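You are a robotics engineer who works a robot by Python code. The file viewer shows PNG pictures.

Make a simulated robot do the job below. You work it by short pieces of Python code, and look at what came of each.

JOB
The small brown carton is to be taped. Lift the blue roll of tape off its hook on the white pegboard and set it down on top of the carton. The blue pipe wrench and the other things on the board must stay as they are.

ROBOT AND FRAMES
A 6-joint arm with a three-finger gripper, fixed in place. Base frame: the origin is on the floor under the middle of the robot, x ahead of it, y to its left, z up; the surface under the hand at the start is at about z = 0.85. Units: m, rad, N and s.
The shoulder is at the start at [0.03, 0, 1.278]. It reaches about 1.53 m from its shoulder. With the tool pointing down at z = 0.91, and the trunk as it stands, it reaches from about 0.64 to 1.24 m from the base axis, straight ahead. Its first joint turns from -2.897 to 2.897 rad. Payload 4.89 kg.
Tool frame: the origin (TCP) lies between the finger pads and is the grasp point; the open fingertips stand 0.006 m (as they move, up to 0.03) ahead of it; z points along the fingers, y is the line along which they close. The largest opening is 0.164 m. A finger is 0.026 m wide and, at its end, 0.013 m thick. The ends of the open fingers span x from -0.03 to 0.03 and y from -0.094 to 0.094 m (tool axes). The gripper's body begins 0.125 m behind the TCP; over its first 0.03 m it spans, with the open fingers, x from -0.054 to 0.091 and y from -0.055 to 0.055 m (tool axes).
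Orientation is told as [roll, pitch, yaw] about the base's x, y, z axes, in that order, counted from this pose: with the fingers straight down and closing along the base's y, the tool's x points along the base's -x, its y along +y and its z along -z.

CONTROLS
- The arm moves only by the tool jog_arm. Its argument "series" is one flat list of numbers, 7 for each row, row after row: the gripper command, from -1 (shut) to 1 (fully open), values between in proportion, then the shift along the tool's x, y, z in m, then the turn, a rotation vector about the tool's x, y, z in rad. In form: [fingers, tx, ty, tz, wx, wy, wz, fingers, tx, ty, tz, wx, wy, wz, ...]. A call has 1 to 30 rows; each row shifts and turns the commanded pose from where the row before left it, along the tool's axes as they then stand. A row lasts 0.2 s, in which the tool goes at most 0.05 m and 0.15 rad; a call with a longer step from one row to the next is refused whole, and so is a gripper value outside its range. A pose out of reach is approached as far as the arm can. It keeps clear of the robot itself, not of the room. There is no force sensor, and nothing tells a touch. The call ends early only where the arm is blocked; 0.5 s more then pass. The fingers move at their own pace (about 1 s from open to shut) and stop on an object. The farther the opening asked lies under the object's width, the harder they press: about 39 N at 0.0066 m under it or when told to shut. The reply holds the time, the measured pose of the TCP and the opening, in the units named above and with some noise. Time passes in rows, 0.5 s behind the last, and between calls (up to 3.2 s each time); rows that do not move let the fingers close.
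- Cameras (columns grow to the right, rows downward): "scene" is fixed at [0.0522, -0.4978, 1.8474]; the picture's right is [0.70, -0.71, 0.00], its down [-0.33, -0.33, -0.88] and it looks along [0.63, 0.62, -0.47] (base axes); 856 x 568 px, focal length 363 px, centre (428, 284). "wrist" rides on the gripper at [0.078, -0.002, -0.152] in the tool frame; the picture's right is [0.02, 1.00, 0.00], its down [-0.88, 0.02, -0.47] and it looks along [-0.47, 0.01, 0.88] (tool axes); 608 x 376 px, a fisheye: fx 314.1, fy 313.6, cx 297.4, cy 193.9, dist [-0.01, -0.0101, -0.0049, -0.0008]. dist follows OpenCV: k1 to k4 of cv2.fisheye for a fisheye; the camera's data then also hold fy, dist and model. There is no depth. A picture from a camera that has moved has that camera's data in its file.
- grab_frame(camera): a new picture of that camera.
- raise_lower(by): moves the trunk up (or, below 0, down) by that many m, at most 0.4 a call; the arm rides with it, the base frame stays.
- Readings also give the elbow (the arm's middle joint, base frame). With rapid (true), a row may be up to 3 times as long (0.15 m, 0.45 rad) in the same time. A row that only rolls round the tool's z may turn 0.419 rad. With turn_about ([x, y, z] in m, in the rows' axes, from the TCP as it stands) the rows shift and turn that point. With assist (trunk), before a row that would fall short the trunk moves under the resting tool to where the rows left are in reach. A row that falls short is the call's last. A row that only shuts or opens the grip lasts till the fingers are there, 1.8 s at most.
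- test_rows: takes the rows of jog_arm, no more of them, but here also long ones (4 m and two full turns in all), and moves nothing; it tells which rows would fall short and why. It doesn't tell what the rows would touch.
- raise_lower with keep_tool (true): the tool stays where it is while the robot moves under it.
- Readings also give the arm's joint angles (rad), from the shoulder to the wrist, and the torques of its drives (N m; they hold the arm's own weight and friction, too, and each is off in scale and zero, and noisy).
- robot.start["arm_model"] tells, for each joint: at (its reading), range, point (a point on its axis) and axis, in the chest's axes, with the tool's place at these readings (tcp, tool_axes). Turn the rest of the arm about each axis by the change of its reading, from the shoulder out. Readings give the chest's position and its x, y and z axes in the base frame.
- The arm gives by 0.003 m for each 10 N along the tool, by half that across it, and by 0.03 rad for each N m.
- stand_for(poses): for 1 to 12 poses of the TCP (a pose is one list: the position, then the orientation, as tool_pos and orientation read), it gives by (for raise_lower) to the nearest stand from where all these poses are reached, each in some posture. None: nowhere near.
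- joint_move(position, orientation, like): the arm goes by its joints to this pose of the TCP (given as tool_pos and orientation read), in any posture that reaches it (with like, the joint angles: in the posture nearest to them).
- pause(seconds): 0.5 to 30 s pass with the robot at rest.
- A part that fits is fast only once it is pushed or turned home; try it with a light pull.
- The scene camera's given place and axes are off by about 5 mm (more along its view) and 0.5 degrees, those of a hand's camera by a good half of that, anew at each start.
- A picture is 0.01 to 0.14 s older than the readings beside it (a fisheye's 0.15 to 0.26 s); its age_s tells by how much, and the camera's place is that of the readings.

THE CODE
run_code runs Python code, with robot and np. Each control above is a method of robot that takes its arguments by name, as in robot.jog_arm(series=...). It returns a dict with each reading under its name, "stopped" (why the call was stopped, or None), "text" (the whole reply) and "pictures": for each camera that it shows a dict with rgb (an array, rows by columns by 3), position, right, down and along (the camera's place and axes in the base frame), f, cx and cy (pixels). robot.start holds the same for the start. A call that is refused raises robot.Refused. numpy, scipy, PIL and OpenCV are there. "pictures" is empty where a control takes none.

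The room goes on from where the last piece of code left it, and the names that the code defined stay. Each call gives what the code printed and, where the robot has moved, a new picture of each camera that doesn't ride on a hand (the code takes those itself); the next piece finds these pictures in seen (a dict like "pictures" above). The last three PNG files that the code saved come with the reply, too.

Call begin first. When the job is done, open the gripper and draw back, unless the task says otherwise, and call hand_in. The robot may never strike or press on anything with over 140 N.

Request:
begin()

```text
The code runs in /workdir/runs/start0.
time_s: 0.0
tool_pos: [0.5781, -0.2503, 1.7843]
orientation: [0.0, 0.0, -0.001]
width: 0.1635
joint angles: [0.429, -0.003, 0.0, 1.175, 0.0, 1.571, -0.429]
joint torques: [-0.74, -24.12, 1.68, -32.59, -0.17, -0.09, -0.06]
elbow: [0.0254, 0.0013, 1.8697]
trunk travel left (down, up): [-0.325, 0.065]
chest position: [-0.0006, 0.001, 1.2789]
chest axes: [[1.0, 0.0, 0.0], [0.0, 1.0, 0.0], [0.0, 0.0, 1.0]]
at 0 s; pictures: scene
```

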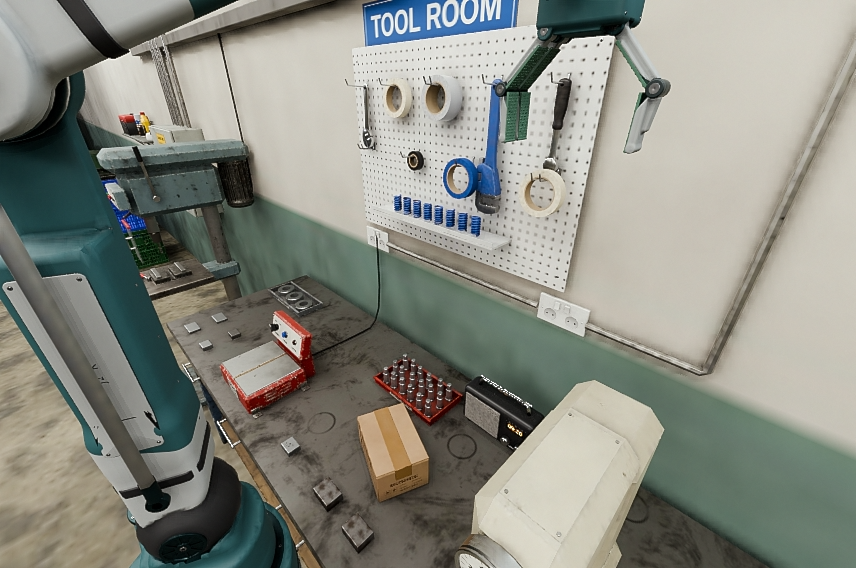

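```python
import numpy as np, cv2, json
from PIL import Image
s=robot.start
print({k:v for k,v in s.items() if k not in('pictures','text')})
sc=s['pictures']['scene']
print({k:v for k,v in sc.items() if k!='rgb'})
r=robot.grab_frame(camera='wrist')
w=r['pictures']['wrist']
print({k:v for k,v in w.items() if k!='rgb'})
Image.fromarray(w['rgb']).resize((1216,752),Image.LANCZOS).save('w.png')
Image.fromarray(sc['rgb']).crop((340,30,640,300)).resize((1200,1080),Image.LANCZOS).save('c1.png')
Image.fromarray(sc['rgb']).crop((290,330,590,568)).resize((1200,952),Image.LANCZOS).save('c2.png')
```

```text
{'stopped': None, 'time_s': 0.0, 'tool_pos': [0.5781, -0.2503, 1.7843], 'orientation': [0.0, 0.0, -0.001], 'width': 0.1635, 'joint angles': [0.429, -0.003, 0.0, 1.175, 0.0, 1.571, -0.429], 'joint torques': [-0.74, -24.12, 1.68, -32.59, -0.17, -0.09, -0.06], 'elbow': [0.0254, 0.0013, 1.8697], 'trunk travel left (down, up)': [-0.325, 0.065], 'chest position': [-0.0006, 0.001, 1.2789], 'chest axes': [[1.0, 0.0, 0.0], [0.0, 1.0, 0.0], [0.0, 0.0, 1.0]], 'arm_model': {'at': [0.42953, -0.00314, 0.0, 1.1753, 0.0, 1.5708, -0.42953], 'range': [[-2.86234, 2.86234], [-0.90757, 1.46608], [0.0, 0.0], [0.48869, 2.9147], [-2.86234, 2.86234], [-2.00713, 2.00713], [-3.00197, 3.00197]], 'point': [[0.03, 0.0, -0.178], [0.03, 0.0, 0.0], [0.0295, 0.0002, 0.1778], [0.0283, 0.0008, 0.5928], [0.4874, -0.2095, 0.8036], [0.5783, -0.2511, 0.8036], [0.5783, -0.2511, 0.7386]], 'axis': [[0.0, 0.0, -1.0], [0.0, 0.0, 0.0], [0.0, 0.0, 0.0], [0.0, 0.0, 0.0], [0.9092, -0.4164, 0.0], [0.4164, 0.9092, 0.0], [0.0, 0.0, -1.0]], 'slides': [False, False, False, False, False, False, False], 'tcp': [0.5783, -0.2512, 0.5066], 'tool_axes': [[-1.0, 0.0, 0.0], [0.0, 1.0, 0.0], [0.0, 0.0, -1.0]]}}
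{'position': array([ 0.0522, -0.4978,  1.8474]), 'right': array([ 0.7039, -0.7103,  0.    ]), 'down': array([-0.3336, -0.3306, -0.8828]), 'along': array([ 0.6271,  0.6214, -0.4697]), 'f': 363.2, 'cx': 428.0, 'cy': 284.0, 'age_s': 0.034}
{'position': array([ 0.5015, -0.2511,  1.9356]), 'right': array([-0.0208,  0.9998, -0.0011]), 'down': array([0.8806, 0.0188, 0.4734]), 'along': array([ 0.4733,  0.0089, -0.8808]), 'f': 314.1, 'cx': 297.4, 'cy': 193.9, 'fy': 313.6, 'dist': array([-0.01  , -0.0101, -0.0049, -0.0008]), 'model': 'fisheye', 'age_s': 0.207}
at 0 s; pictures: w.png, c1.png, c2.png
```

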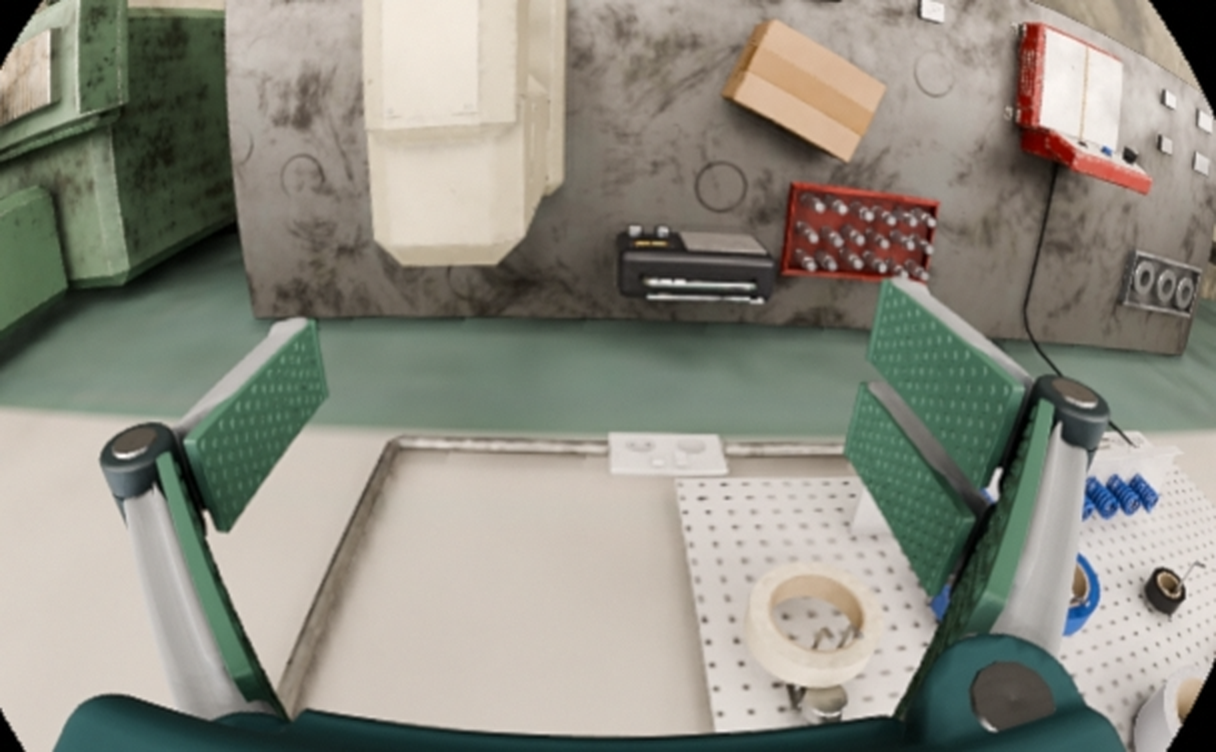

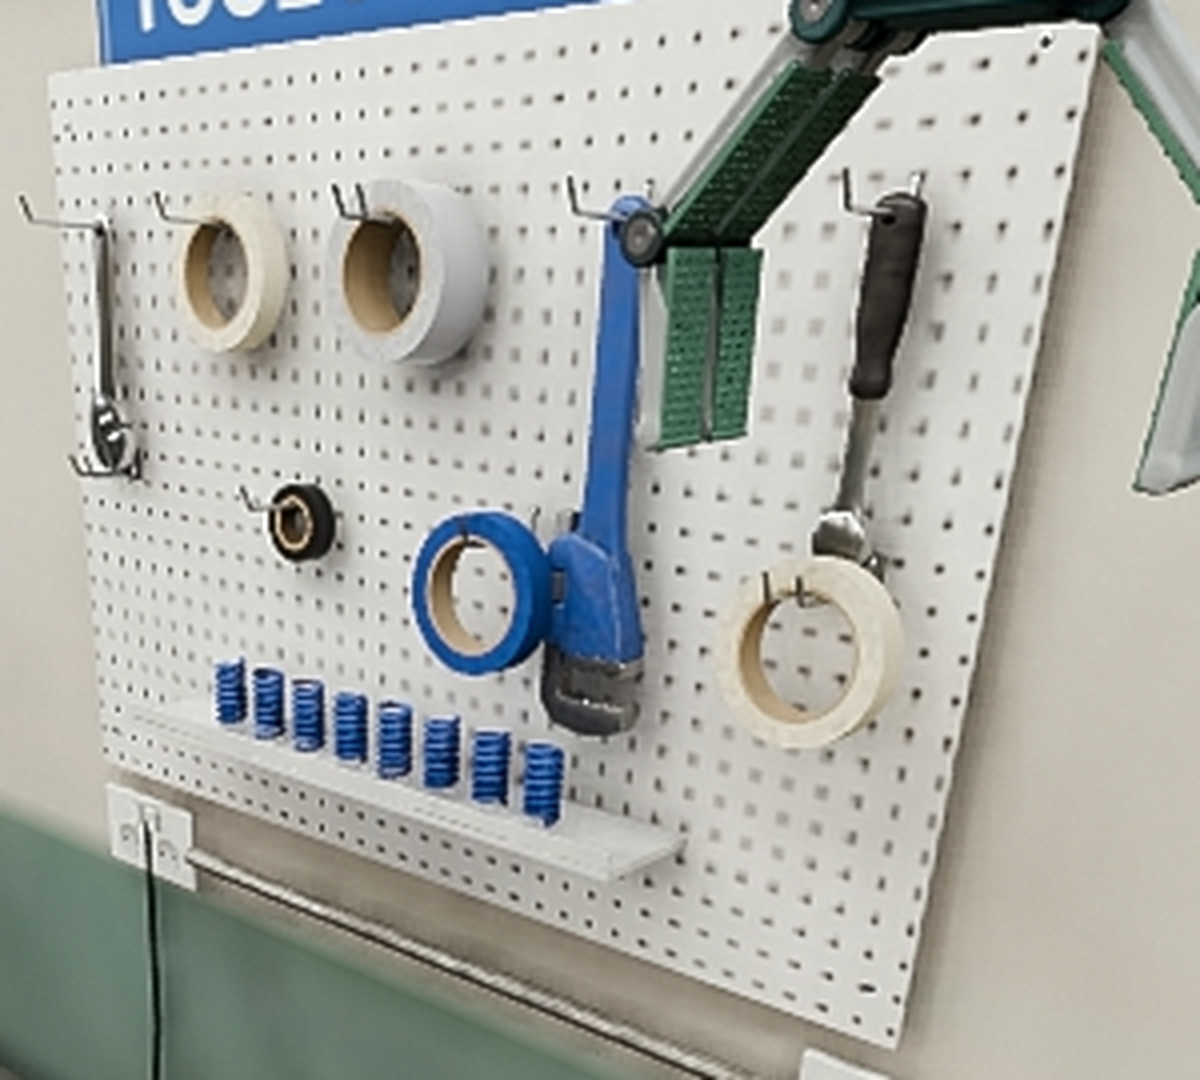

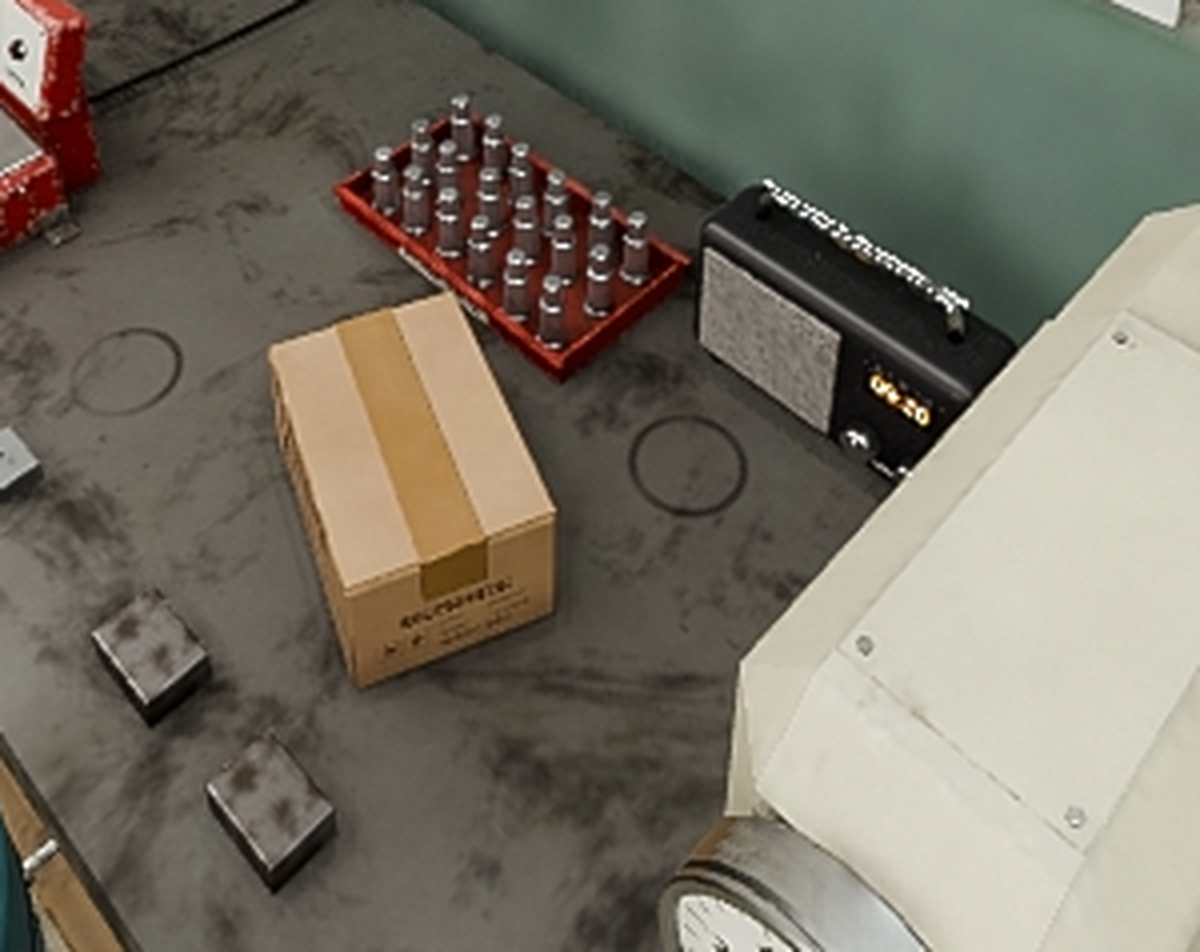

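```python
from scipy.spatial.transform import Rotation as Rot
def ray(c,u,v):
    if c.get('model')=='fisheye':
        K=np.array([[c['f'],0,c['cx']],[0,c['fy'],c['cy']],[0,0,1]])
        xd=(u-c['cx'])/c['f']; yd=(v-c['cy'])/c['fy']; td=np.hypot(xd,yd); t=td; k=c['dist']
        for _ in range(30):
            t=td/(1+k[0]*t**2+k[1]*t**4+k[2]*t**6+k[3]*t**8)
        d=np.array([np.sin(t)*xd/max(td,1e-9),np.sin(t)*yd/max(td,1e-9),np.cos(t)])
    else:
        d=np.array([(u-c['cx'])/c['f'],(v-c['cy'])/c['f'],1.])
    D=d[0]*c['right']+d[1]*c['down']+d[2]*c['along']
    return np.array(c['position']),D/np.linalg.norm(D)
def proj(c,P):
    P=np.atleast_2d(P)-c['position']
    x=P@c['right'];y=P@c['down'];z=P@c['along']
    if c.get('model')=='fisheye':
        rr=np.hypot(x,y); t=np.arctan2(rr,z);k=c['dist']
        td=t*(1+k[0]*t**2+k[1]*t**4+k[2]*t**6+k[3]*t**8)
        return np.c_[c['cx']+c['f']*td*x/np.maximum(rr,1e-9),c['cy']+c['fy']*td*y/np.maximum(rr,1e-9)]
    return np.c_[c['cx']+c['f']*x/z,c['cy']+c['f']*y/z]
def tri(*rs):
    A=np.zeros((3,3));b=np.zeros(3)
    for o,d in rs:
        M=np.eye(3)-np.outer(d,d);A+=M;b+=M@o
    p=np.linalg.solve(A,b)
    return p,[float(np.linalg.norm(np.cross(p-o,d))) for o,d in rs]
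def onplane(r,ax,val):
    o,d=r; return o+d*(val-o[ax])/d[ax]
np.set_printoptions(precision=4,suppress=True)
sc0=sc;w0=w
def S2(u,v): return ray(sc0,290+(u+.5)/4-.5,330+(v+.5)/4-.5)
def S1(u,v): return ray(sc0,340+(u+.5)/4-.5,30+(v+.5)/4-.5)
def W(u,v): return ray(w0,(u+.5)/2-.5,(v+.5)/2-.5)
for n,a,b in [('c1',S2(270,350),W(886,87)),('c2',S2(452,293),W(848,161)),('c3',S2(556,510),W(724,94)),('c4',S2(345,590),W(771,19)),
  ('board BR',S1(897,1047),W(676,479)),('masking',S1(797,655),W(815,630)),('black',S1(292,523),W(1168,590))]:
    print(n,*tri(a,b))
```

```text
c1 [0.4647 0.2166 0.9581] [0.0016058433219505763, 0.001605843321950632]
c2 [0.5989 0.1577 0.9629] [0.0006579597903800737, 0.0006579597903799778]
c3 [ 0.5094 -0.0557  0.9852] [0.006316209181613263, 0.006316209181613191]
c4 [0.3821 0.0142 0.963 ] [0.0037062794038458745, 0.0037062794038458637]
board BR [ 0.9226 -0.1528  1.3666] [0.0012446776118403495, 0.0012446776118401864]
masking [ 0.8858 -0.0628  1.6234] [0.003400137104184124, 0.003400137104184222]
black [0.9108 0.4225 1.6417] [0.002339195095966533, 0.002339195095966515]
at 0 s; pictures: none, as the robot has not moved
```

```python
R0=np.diag([-1.,1,-1])
def Rof(o): return Rot.from_euler('xyz',o).as_matrix()@R0
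def ori(R): return Rot.from_matrix(R@R0.T).as_euler('xyz')
for x in (0.83,0.86,0.89): print(onplane(S1(470,595),0,x))
def T(*poses):
    try:
        r=robot.stand_for(poses=[list(map(float,p)) for p in poses]); print(r['text'])
    except Exception as e: print('ERR',e)
h=-np.pi/2
T([0.86,0.18,1.62,0,h,0])
T([0.70,0.18,1.62,0,h,0])
T([0.60,0.18,1.62,0,h,0])
T([0.49,0.08,0.99,0,0,0])
T([0.49,0.08,1.1,0,0,0])
T([0.49,0.08,1.3,0,0,0])
T([0.86,0.18,1.62,0,h,0],[0.70,0.18,1.62,0,h,0],[0.49,0.08,0.99,0,0,0])
print(s['text'])
```

```text
[0.83   0.1604 1.6352]
[0.86   0.1858 1.627 ]
[0.89   0.2112 1.6188]
by: 0.0
by: 0.0
by: 0.0
by: 0.0
by: 0.0
by: 0.0
by: 0.0
time_s: 0.0
tool_pos: [0.5781, -0.2503, 1.7843]
orientation: [0.0, 0.0, -0.001]
width: 0.1635
joint angles: [0.429, -0.003, 0.0, 1.175, 0.0, 1.571, -0.429]
joint torques: [-0.74, -24.12, 1.68, -32.59, -0.17, -0.09, -0.06]
elbow: [0.0254, 0.0013, 1.8697]
trunk travel left (down, up): [-0.325, 0.065]
chest position: [-0.0006, 0.001, 1.2789]
chest axes: [[1.0, 0.0, 0.0], [0.0, 1.0, 0.0], [0.0, 0.0, 1.0]]
at 0 s; pictures: scene
```

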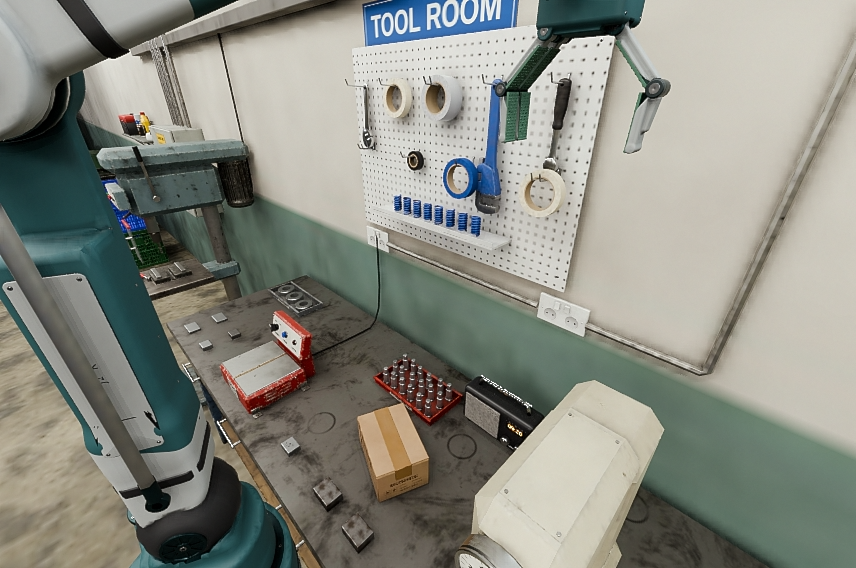

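```python
last=s
def pose(r=None):
    r=r or last
    return np.array(r['tool_pos']),Rof(r['orientation'])
def rows(p0,Ra,p1,Rb,g,step=0.03,rstep=0.1,n=None):
    rv=Rot.from_matrix(Ra.T@Rb).as_rotvec()
    if n is None: n=max(1,int(np.ceil(max(np.linalg.norm(p1-p0)/step,np.linalg.norm(rv)/rstep))))
    out=[];R=Ra.copy();dp=(p1-p0)/n;dr=rv/n
    for i in range(n):
        out+= [g,*(R.T@dp),*dr]
        R=R@Rot.from_rotvec(dr).as_matrix()
    return [float(x) for x in out]
def show(r):
    print({k:r.get(k) for k in('stopped','time_s','tool_pos','orientation','width','joint angles','joint torques','elbow','chest position')})
def go(p1,Rb,g,step=0.03,rstep=0.1,test=False,quiet=False,**kw):
    global last
    p0,Ra=pose()
    ser=rows(p0,Ra,np.array(p1,float),Rb,g,step,rstep)
    if test:
        print(robot.test_rows(series=ser)['text']);return
    for i in range(0,len(ser),210):
        last=robot.jog_arm(series=ser[i:i+210],**kw)
        if last['stopped']: print(last['text']);break
    if not quiet: show(last)
    return last
RH=Rof([0,h,0]);print(RH)
go([0.66,0.18,1.66],RH,1,test=True)
go([0.578,0.18,1.78],R0,1,test=True)
```

```text
[[-0.  0.  1.]
 [ 0.  1.  0.]
 [-1.  0. -0.]]
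every row is in reach
every row is in reach
at 0 s; pictures: scene
```

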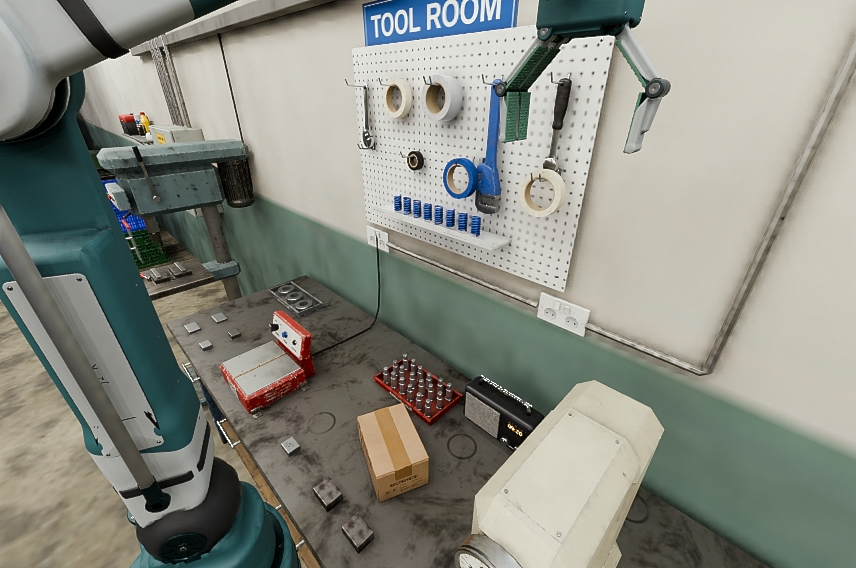

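```python
def snap(name='w.png',k=2):
    r=robot.grab_frame(camera='wrist');w=r['pictures']['wrist']
    Image.fromarray(w['rgb']).resize((608*k,376*k),Image.LANCZOS).save(name)
    return w
go([0.56,0.15,1.72],R0,1)
w1=snap()
```

```text
{'stopped': None, 'time_s': 3.3, 'tool_pos': [0.5591, 0.1505, 1.721], 'orientation': [-0.008, -0.001, 0.002], 'width': 0.1635, 'joint angles': [-0.283, -0.126, 0.0, 1.29, -0.009, 1.573, 0.283], 'joint torques': [-2.68, -19.36, 1.75, -34.06, -0.52, -0.1, 0.28], 'elbow': [-0.0395, -0.0204, 1.8665], 'chest position': [-0.0007, 0.0007, 1.2789]}
at 3 s; pictures: scene, w.png
```

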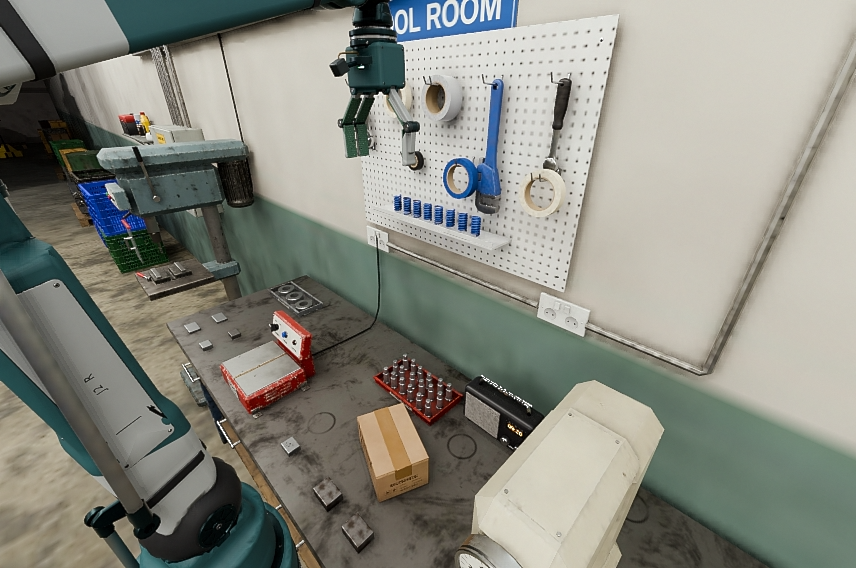

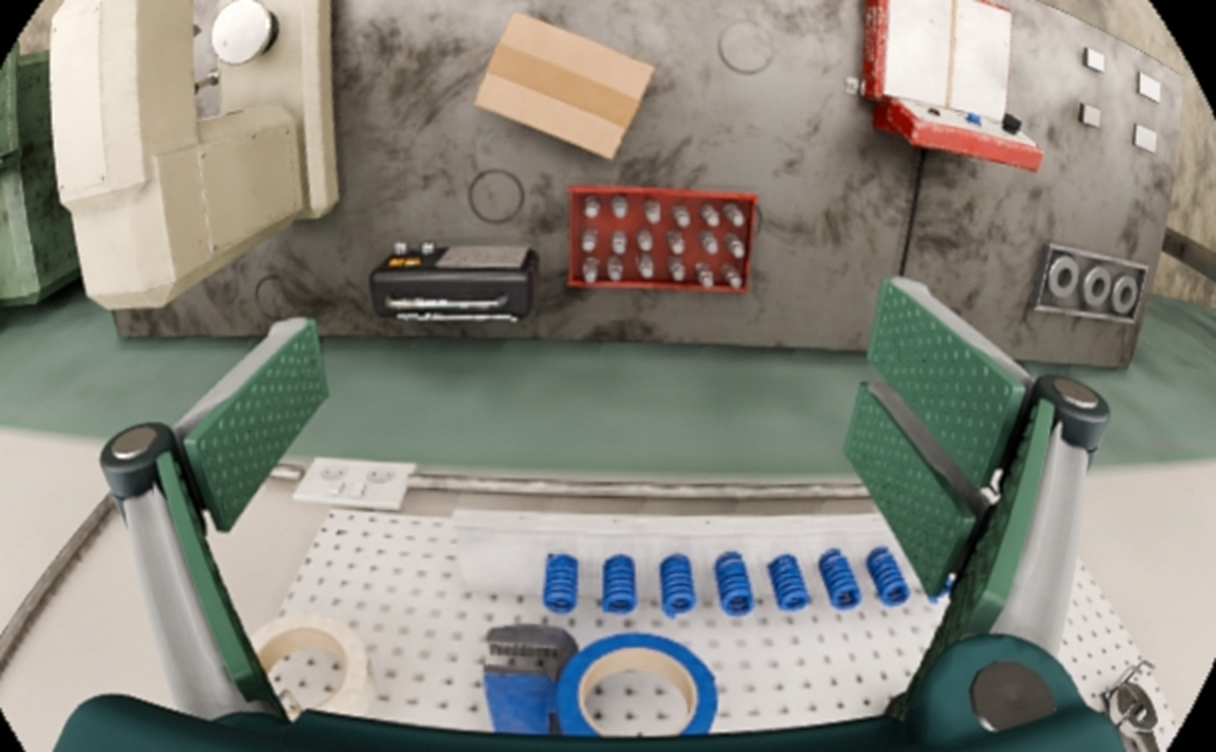

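```python
def WW(c,u,v,k=2): return ray(c,(u+.5)/k-.5,(v+.5)/k-.5)
cs=[]
for n,a,b,c in [('c1',S2(270,350),W(886,87),WW(w1,654,68)),('c2',S2(452,293),W(848,161),WW(w1,611,158)),('c3',S2(556,510),W(724,94),WW(w1,474,104)),('c4',S2(345,590),W(771,19),WW(w1,514,13))]:
    print(n,*tri(a,b,c)); print('   ',*tri(a,c)); cs.append(tri(a,b,c)[0])
print(tri(S1(470,595),WW(w1,637,706)))
go([0.68,0.19,1.66],RH,1,test=True)
```

```text
c1 [0.4646 0.2227 0.9509] [0.00265151053803517, 0.003831803248275643, 0.004161197718776528]
    [0.4642 0.224  0.9532] [0.0028157381893549596, 0.002815738189355089]
c2 [0.6009 0.1652 0.9526] [0.0036178594222835833, 0.003530217631427578, 0.004521802935381779]
    [0.601  0.1668 0.954 ] [0.0036400009536425226, 0.0036400009536426085]
c3 [ 0.5173 -0.04    0.9522] [0.007924460069887234, 0.0149842946685412, 0.009490776011101414]
    [ 0.52   -0.032   0.9539] [0.0034504626234616847, 0.003450462623461751]
c4 [0.383  0.0222 0.9489] [0.003953563972611701, 0.007219104578467614, 0.004569558560183361]
    [0.3836 0.0259 0.9509] [0.001817951269999264, 0.0018179512699992616]
(array([0.8634, 0.1879, 1.627 ]), [0.000995314979201583, 0.000995314979201653])
every row is in reach
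at 3 s; pictures: scene
```

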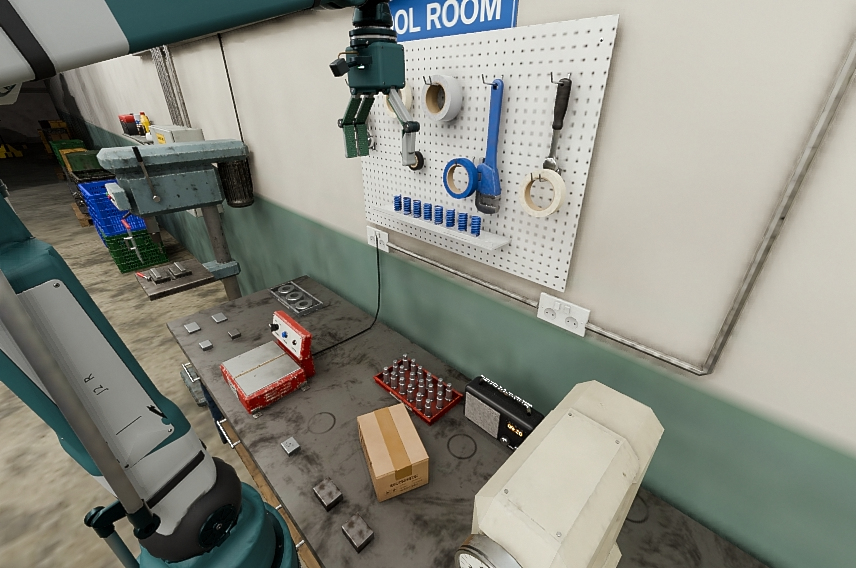

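```python
go([0.68,0.19,1.64],RH,1)
w2=snap()
```

```text
{'stopped': None, 'time_s': 7.0, 'tool_pos': [0.6797, 0.1881, 1.6389], 'orientation': [2.305, -1.563, -2.308], 'width': 0.164, 'joint angles': [-0.492, -0.363, 0.0, 1.934, -1.581, 0.496, 1.587], 'joint torques': [-1.47, -9.26, 1.7, -35.26, -2.02, 0.01, 0.49], 'elbow': [-0.1576, -0.0991, 1.8322], 'chest position': [-0.001, 0.0008, 1.2789]}
at 7 s; pictures: scene, w.png
```

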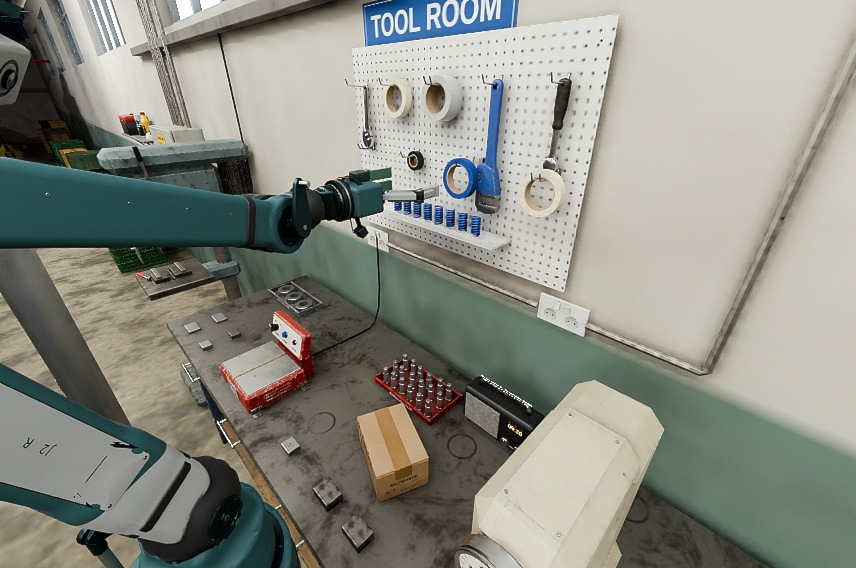

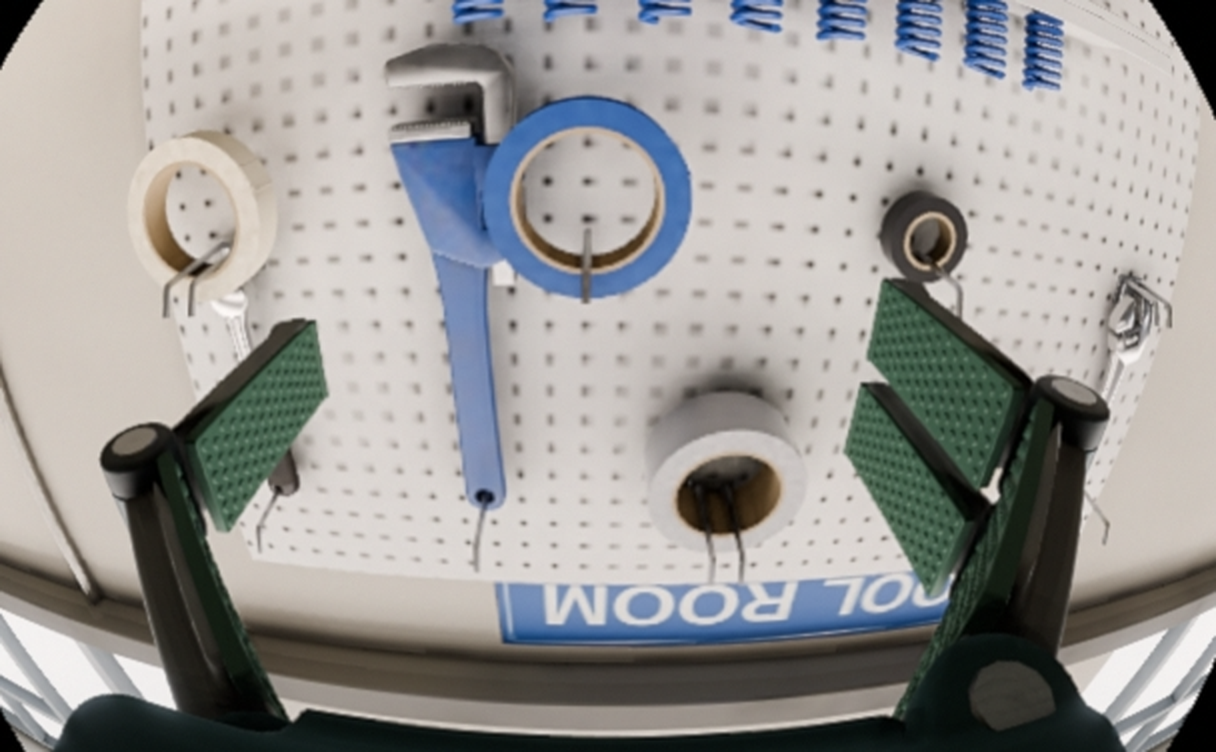

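```python
go([0.76,0.31,1.64],RH,1); w3=snap('w3.png')
go([0.76,0.19,1.64],RH,1); w4=snap('w4.png')
go([0.76,0.07,1.64],RH,1); w5=snap('w5.png')
```

```text
{'stopped': None, 'time_s': 8.4, 'tool_pos': [0.7606, 0.3116, 1.6405], 'orientation': [0.559, -1.561, -0.567], 'width': 0.164, 'joint angles': [-0.627, -0.108, 0.0, 1.991, -1.555, 0.635, 1.564], 'joint torques': [-0.31, -20.07, 1.67, -35.16, -1.82, 0.08, 0.09], 'elbow': [-0.0225, -0.0385, 1.8662], 'chest position': [-0.0008, 0.0009, 1.2789]}
{'stopped': None, 'time_s': 9.9, 'tool_pos': [0.7623, 0.1894, 1.6406], 'orientation': [-0.226, -1.569, 0.236], 'width': 0.1635, 'joint angles': [-0.403, -0.22, 0.0, 1.974, -1.56, 0.393, 1.56], 'joint torques': [-0.69, -17.6, 2.34, -35.42, -1.17, -0.29, 0.18], 'elbow': [-0.0895, -0.05, 1.8604], 'chest position': [-0.0005, 0.0013, 1.2789]}
{'stopped': None, 'time_s': 11.1, 'tool_pos': [0.7581, 0.0698, 1.6388], 'orientation': [-1.883, -1.563, 1.892], 'width': 0.1635, 'joint angles': [-0.155, -0.29, 0.0, 1.96, -1.583, 0.15, 1.578], 'joint torques': [-1.23, -14.8, 1.95, -35.99, -0.65, -0.36, 0.08], 'elbow': [-0.1364, -0.0267, 1.8448], 'chest position': [-0.0006, 0.0011, 1.2789]}
at 11 s; pictures: scene, w3.png, w4.png, w5.png
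```

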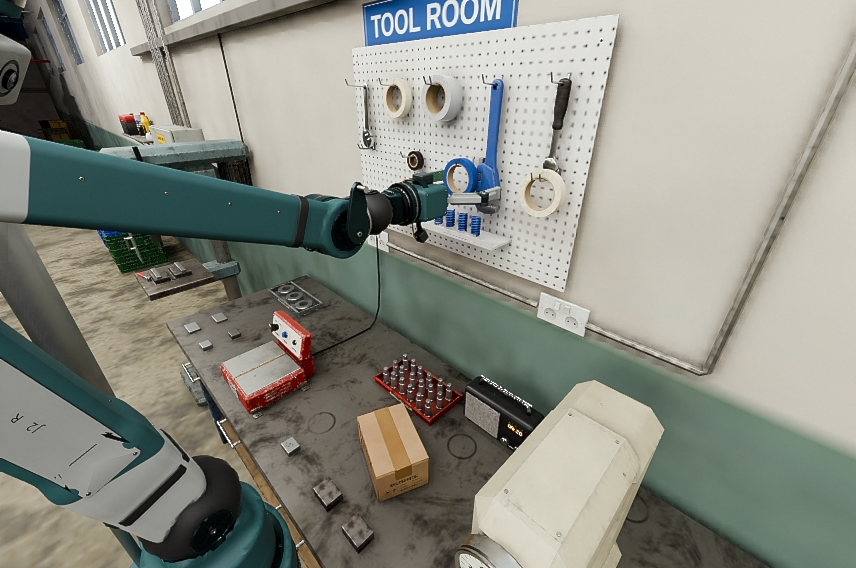

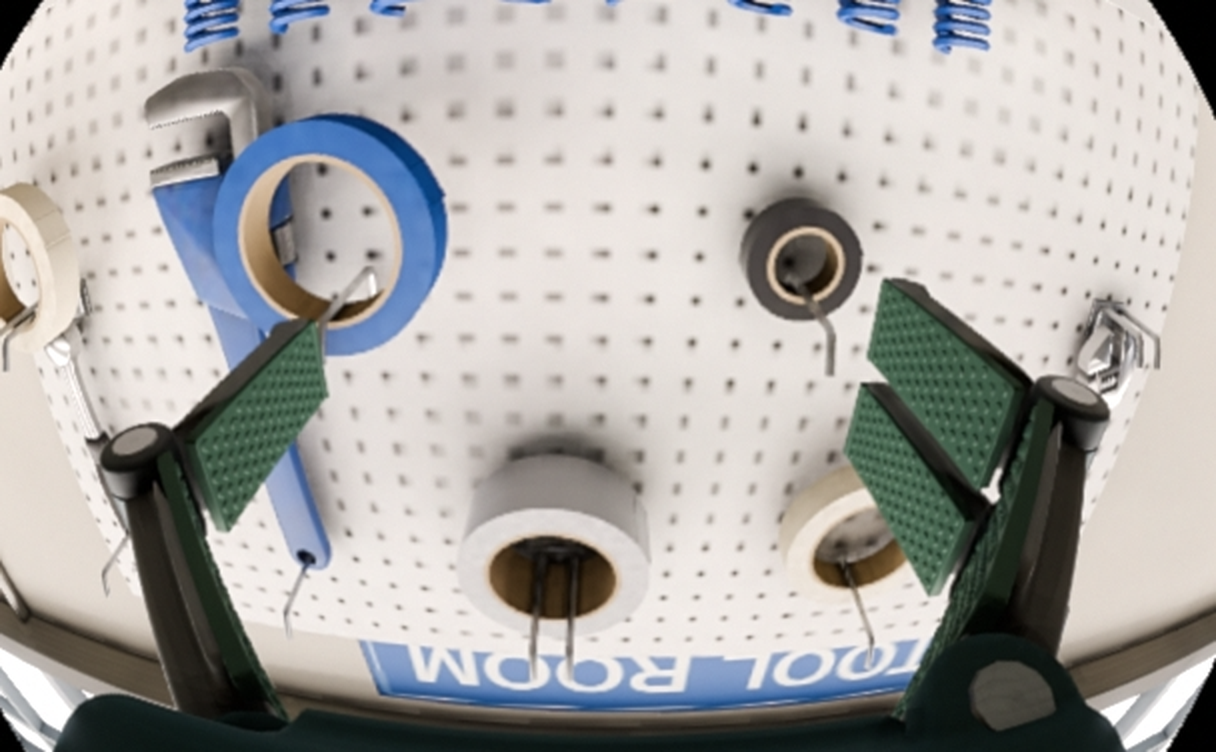

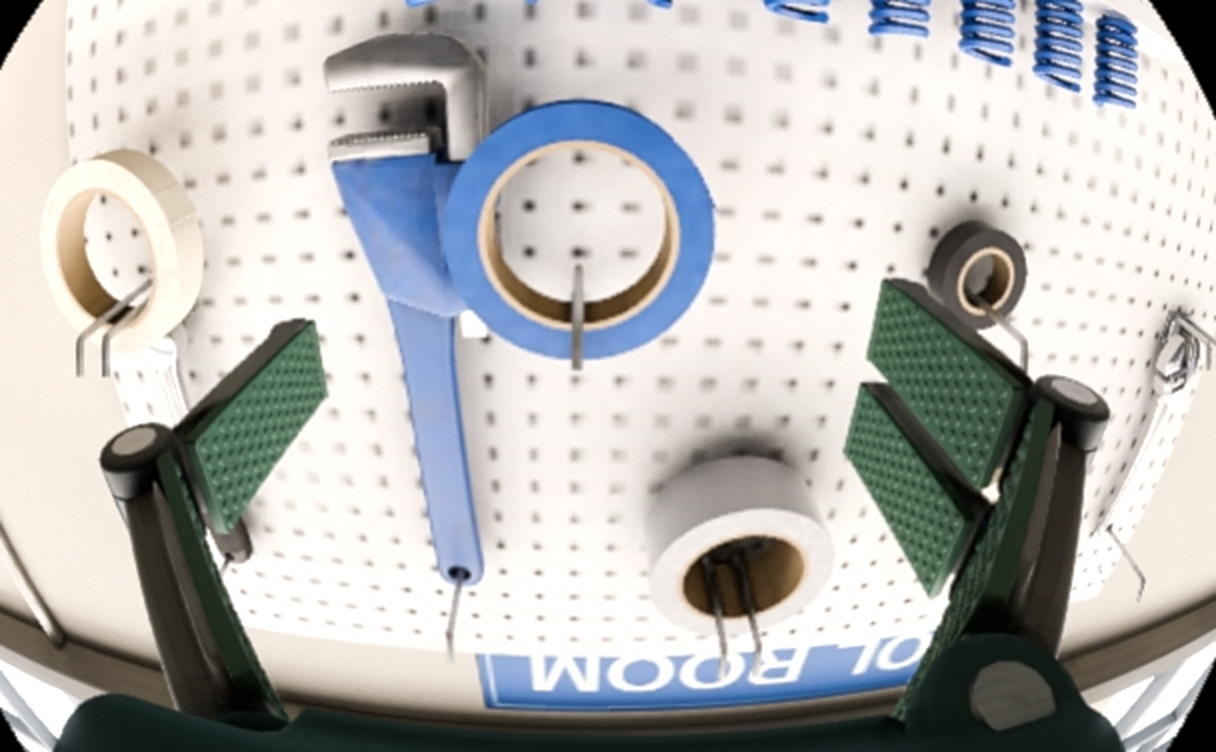

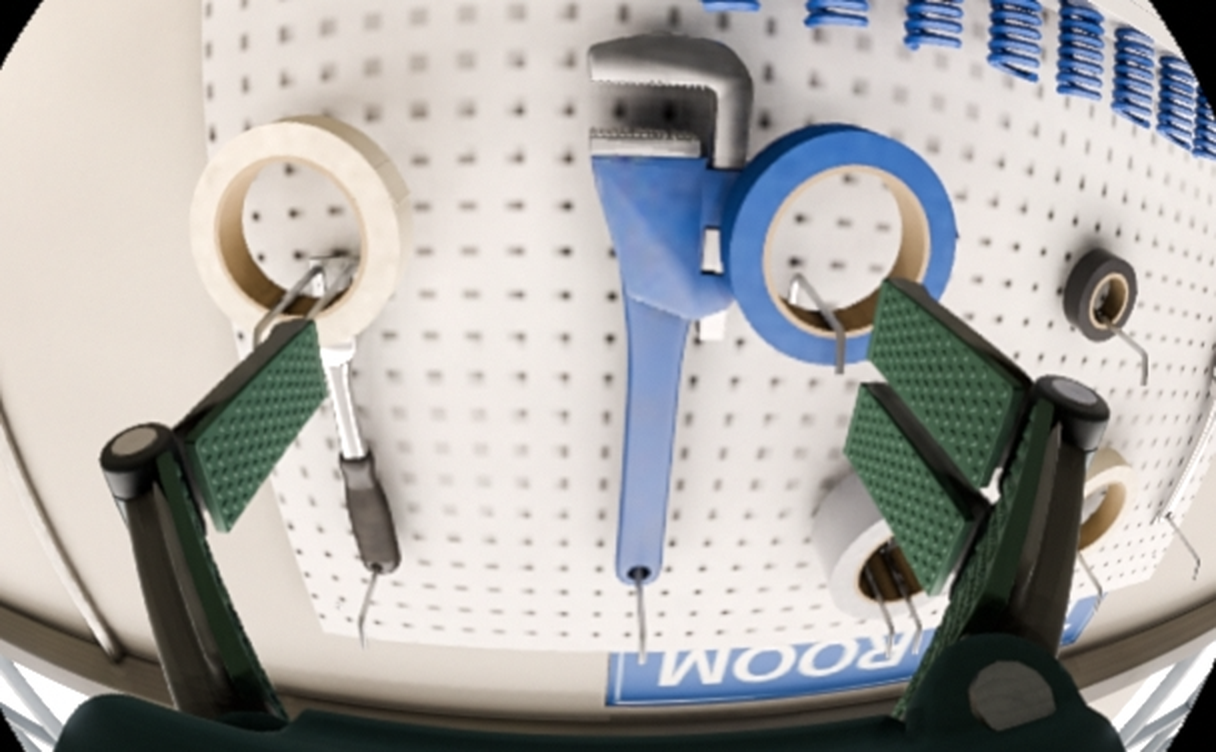

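```python
from scipy.optimize import least_squares
print('tip',tri(WW(w4,577,368),WW(w5,840,373),WW(w2,586,302)))
print('root',tri(WW(w4,579,266),WW(w5,798,277),WW(w3,368,270),WW(w2,588,229)))
print('wr corner',tri(WW(w4,332,162),WW(w5,592,157),WW(w3,153,188),WW(w2,391,144)))
print('wr hole',tri(WW(w4,460,574),WW(w5,639,574),WW(w3,306,557),WW(w2,485,497)))
print('wr shoulder',tri(WW(w4,436,153),WW(w5,701,158),WW(w2,472,139)))
def crop(c,box,k=6):
    return Image.fromarray(c['rgb']).crop(box).resize(((box[2]-box[0])*k,(box[3]-box[1])*k),Image.BICUBIC)
crop(w3,(60,25,240,200)).save('a.png');crop(w4,(190,20,370,200)).save('b.png');crop(w5,(310,25,490,200)).save('c.png')
```

```text
tip (array([0.8501, 0.1852, 1.6814]), [0.0006450519633966739, 0.0005064842974934558, 0.001130018371729086])
root (array([0.9279, 0.185 , 1.6605]), [0.0010728180139029594, 0.0004016476990839754, 0.0007485557474503716, 0.000739925076015557])
wr corner (array([0.8925, 0.0691, 1.5965]), [0.0008042499285499106, 0.0009253311621395831, 0.0008592737016161169, 0.0012965899086487388])
wr hole (array([0.9069, 0.1078, 1.8629]), [0.00022407119104613036, 0.0005253255608190499, 0.0008134633045441803, 0.0011954229169536782])
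wr shoulder (array([0.893 , 0.1188, 1.5956]), [0.0016122294086632297, 0.00046204822962833865, 0.0020240605616727997])
at 11 s; pictures: a.png, b.png, c.png
```

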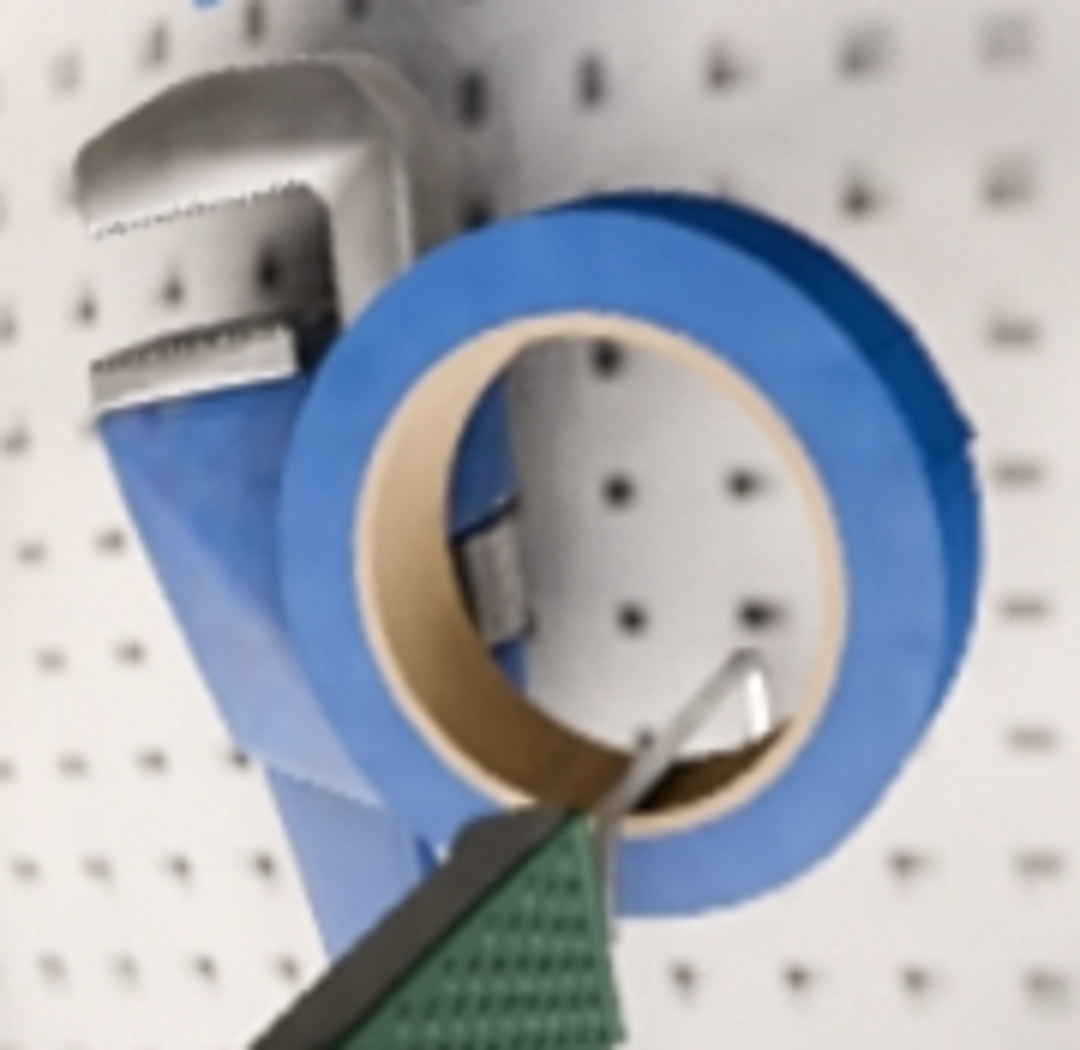

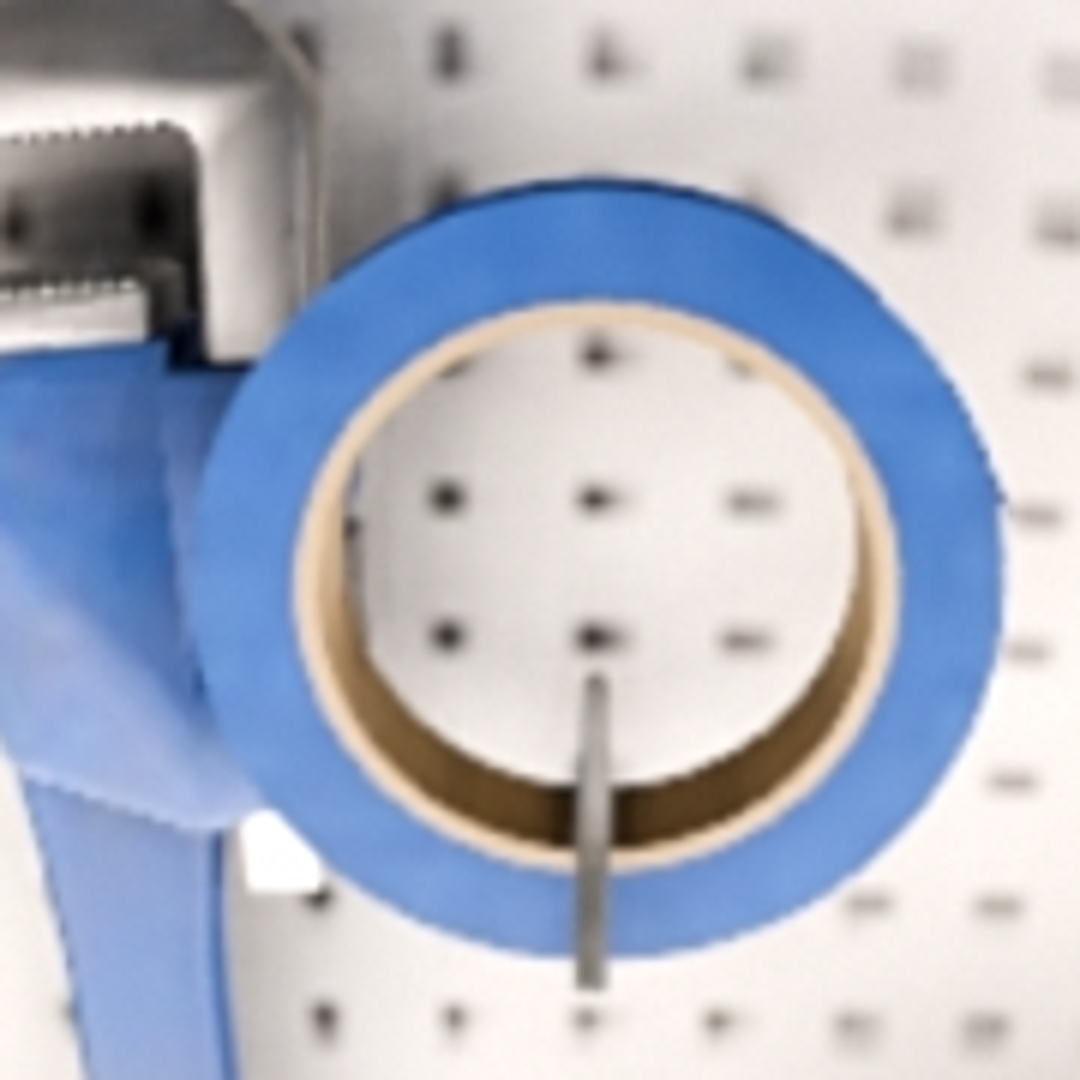

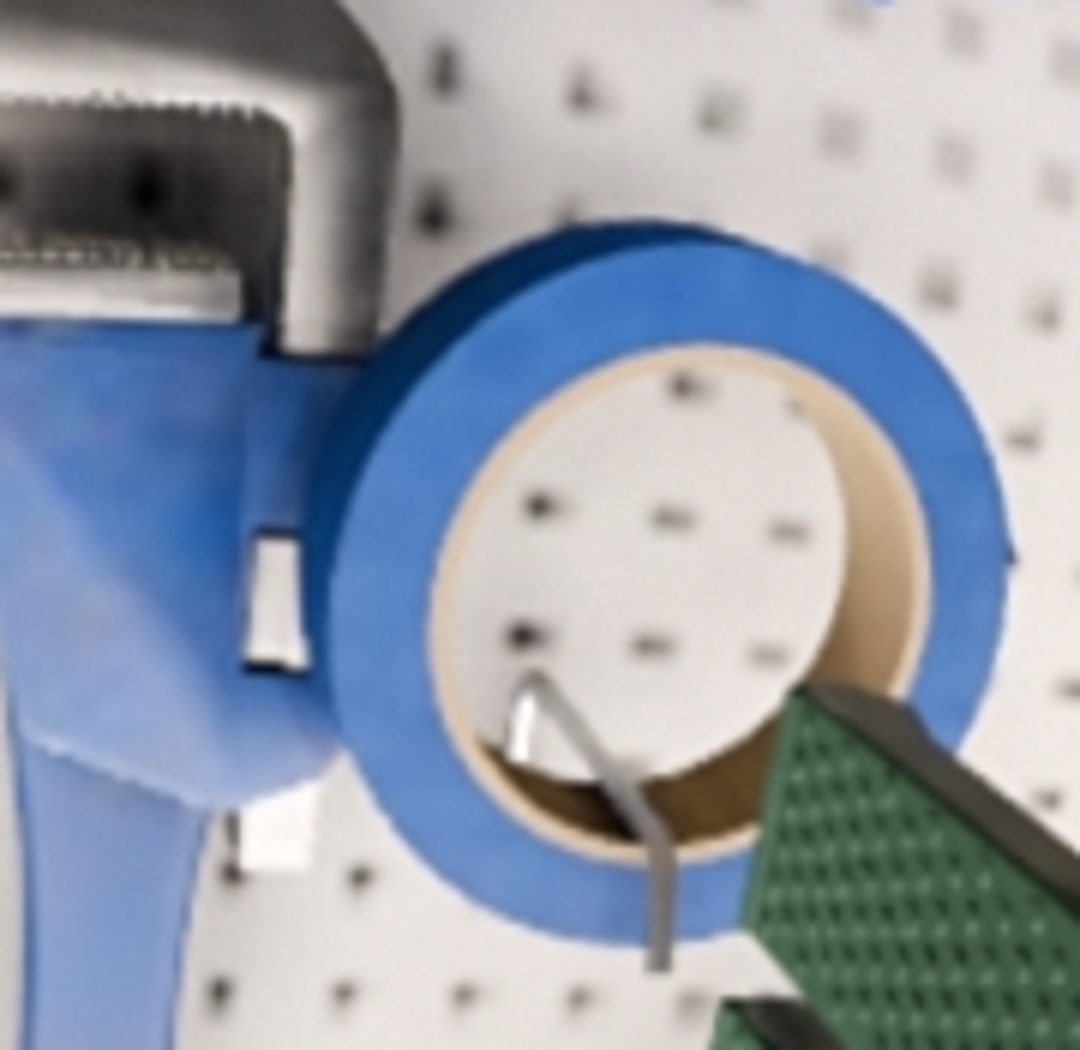

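```python
def C(c,x0,y0,k=6): return lambda u,v: ray(c,x0+(u+.5)/k-.5,y0+(v+.5)/k-.5)
A=C(w3,60,25);B=C(w4,190,20);Cc=C(w5,310,25)
core=[A(355,560),A(580,312),A(846,600),A(660,835),A(430,370),A(760,400),A(420,730),
      B(294,590),B(600,300),B(900,590),B(640,870),B(400,370),B(800,372),B(400,812),B(800,805),
      Cc(428,630),Cc(710,343),Cc(931,590),Cc(620,863),Cc(520,420),Cc(860,410)]
outer=[A(278,540),A(580,210),A(948,610),A(660,917),A(340,335),B(187,570),B(600,192),B(1004,580),B(640,959),B(330,290),B(870,855),Cc(328,630),Cc(700,240),Cc(1008,590),Cc(630,945),Cc(900,328)]
backin=[A(444,490),A(500,375),A(560,725),B(520,778),B(680,778),B(370,660),B(856,560),Cc(847,550),Cc(600,782),Cc(800,690)]
backout=[A(984,540),A(660,190),A(860,280),Cc(304,560),Cc(420,303),Cc(620,220)]
frontin=[A(372,560),A(828,600),B(314,590),B(880,590),B(600,322),B(640,850),Cc(448,630),Cc(710,362),Cc(915,590)]
def res(q):
    c=q[:3];n=np.array([1,q[3],q[4]]);n=n/np.linalg.norm(n);rc,ro,ri,wd=q[5:]
    out=[]
    for L,r,off in((core,rc,0),(outer,ro,0),(backin,ri,wd),(backout,ro,wd),(frontin,ri,0)):
        cc=c+n*off
        for o,d in L:
            p=o+d*((cc-o)@n)/(d@n);out.append(np.linalg.norm(p-cc)-r)
    return out
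f=least_squares(res,[0.86,0.185,1.627,0,0,0.04,0.055,0.038,0.024]);print(f.x,np.std(f.fun))
print('bend',tri(Cc(660,845),A(603,830)), onplane(Cc(660,845),1,0.185))
print('root',tri(Cc(535,680),A(748,655),B(596,680)))
print('tip',tri(Cc(658,970),B(591,990)))
print('wr',tri(A(268,770),B(22,775),Cc(22,740)))
print('wr',tri(B(165,345),Cc(262,325)))
print('wr nut',tri(A(465,540),Cc(300,540)))
print('peg hole',tri(A(755,613),B(596,637),Cc(522,635)))
```

```text
[ 0.8642  0.1856  1.6288 -0.0014 -0.0437  0.0418  0.0565  0.0387  0.0244] 0.0005241327131916248
bend (array([0.8593, 0.1853, 1.6655]), [0.0013332497659745667, 0.001333249765974505]) [0.8592 0.185  1.664 ]
root (array([0.9288, 0.1853, 1.6603]), [0.0004471764662293316, 0.0002852175823290344, 0.0006645520952825025])
tip (array([0.8514, 0.1855, 1.6819]), [0.00034344291182057755, 0.00034344291182031636])
wr (array([0.9032, 0.0887, 1.6691]), [0.0018113157456658483, 0.0011520918105842636, 0.0013395306980691162])
wr (array([0.8878, 0.1208, 1.5946]), [0.00021306666974612998, 0.00021306666974605276])
wr nut (array([0.916 , 0.1355, 1.6331]), [0.0010646576765917515, 0.0010646576765918397])
peg hole (array([0.937 , 0.1847, 1.6544]), [0.00010551986454536828, 0.00016684001793102393, 6.692650824154605e-05])
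at 11 s; pictures: none, as the robot has not moved
```

```python
def g_of(wd): return 2*wd/0.164-1
def grip(g,n=3):
    global last
    last=robot.jog_arm(series=[g,0,0,0,0,0,0]*n); show(last)
def toolpt(c,u,v,y,k=2):
    p,R=pose();o,d=WW(c,u,v,k);o=R.T@(o-p);d=R.T@d
    return o+d*(y-o[1])/d[1]
for u,v,sg in[(317,321,-1),(328,393,-1),(885,280,1),(868,358,1),(861,383,1),(846,452,1)]:
    print(toolpt(w5,u,v,sg*0.082))
go([0.78,0.1856,1.629],RH,1)
grip(g_of(0.135));w6=snap('a.png');l6=last
grip(g_of(0.113));w7=snap('b.png');l7=last
```

```text
[ 0.0105 -0.082   0.0135]
[-0.0135 -0.082   0.0123]
[0.0297 0.082  0.0057]
[0.0051 0.082  0.0065]
[-0.0037  0.082   0.0074]
[-0.0277  0.082   0.006 ]
{'stopped': None, 'time_s': 12.5, 'tool_pos': [0.7822, 0.1852, 1.629], 'orientation': [2.337, -1.562, -2.351], 'width': 0.164, 'joint angles': [-0.393, -0.173, 0.0, 2.014, -1.587, 0.407, 1.592], 'joint torques': [-1.17, -18.77, 1.34, -35.37, -1.2, -0.12, 0.07], 'elbow': [-0.0644, -0.0384, 1.8631], 'chest position': [-0.0006, 0.0011, 1.2789]}
{'stopped': None, 'time_s': 13.6, 'tool_pos': [0.7821, 0.1849, 1.629], 'orientation': [2.33, -1.562, -2.344], 'width': 0.1346, 'joint angles': [-0.393, -0.173, 0.0, 2.014, -1.585, 0.407, 1.59], 'joint torques': [-1.4, -18.85, 2.25, -35.14, -1.36, -0.07, 0.25], 'elbow': [-0.0644, -0.0384, 1.8631], 'chest position': [-0.0006, 0.001, 1.2789]}
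{'stopped': None, 'time_s': 14.8, 'tool_pos': [0.782, 0.1849, 1.629], 'orientation': [2.332, -1.561, -2.344], 'width': 0.1127, 'joint angles': [-0.393, -0.173, 0.0, 2.014, -1.587, 0.407, 1.59], 'joint torques': [-1.3, -18.64, 1.67, -35.6, -1.27, -0.05, 0.19], 'elbow': [-0.0644, -0.0384, 1.8631], 'chest position': [-0.0006, 0.001, 1.2789]}
at 15 s; pictures: scene, a.png, b.png
```

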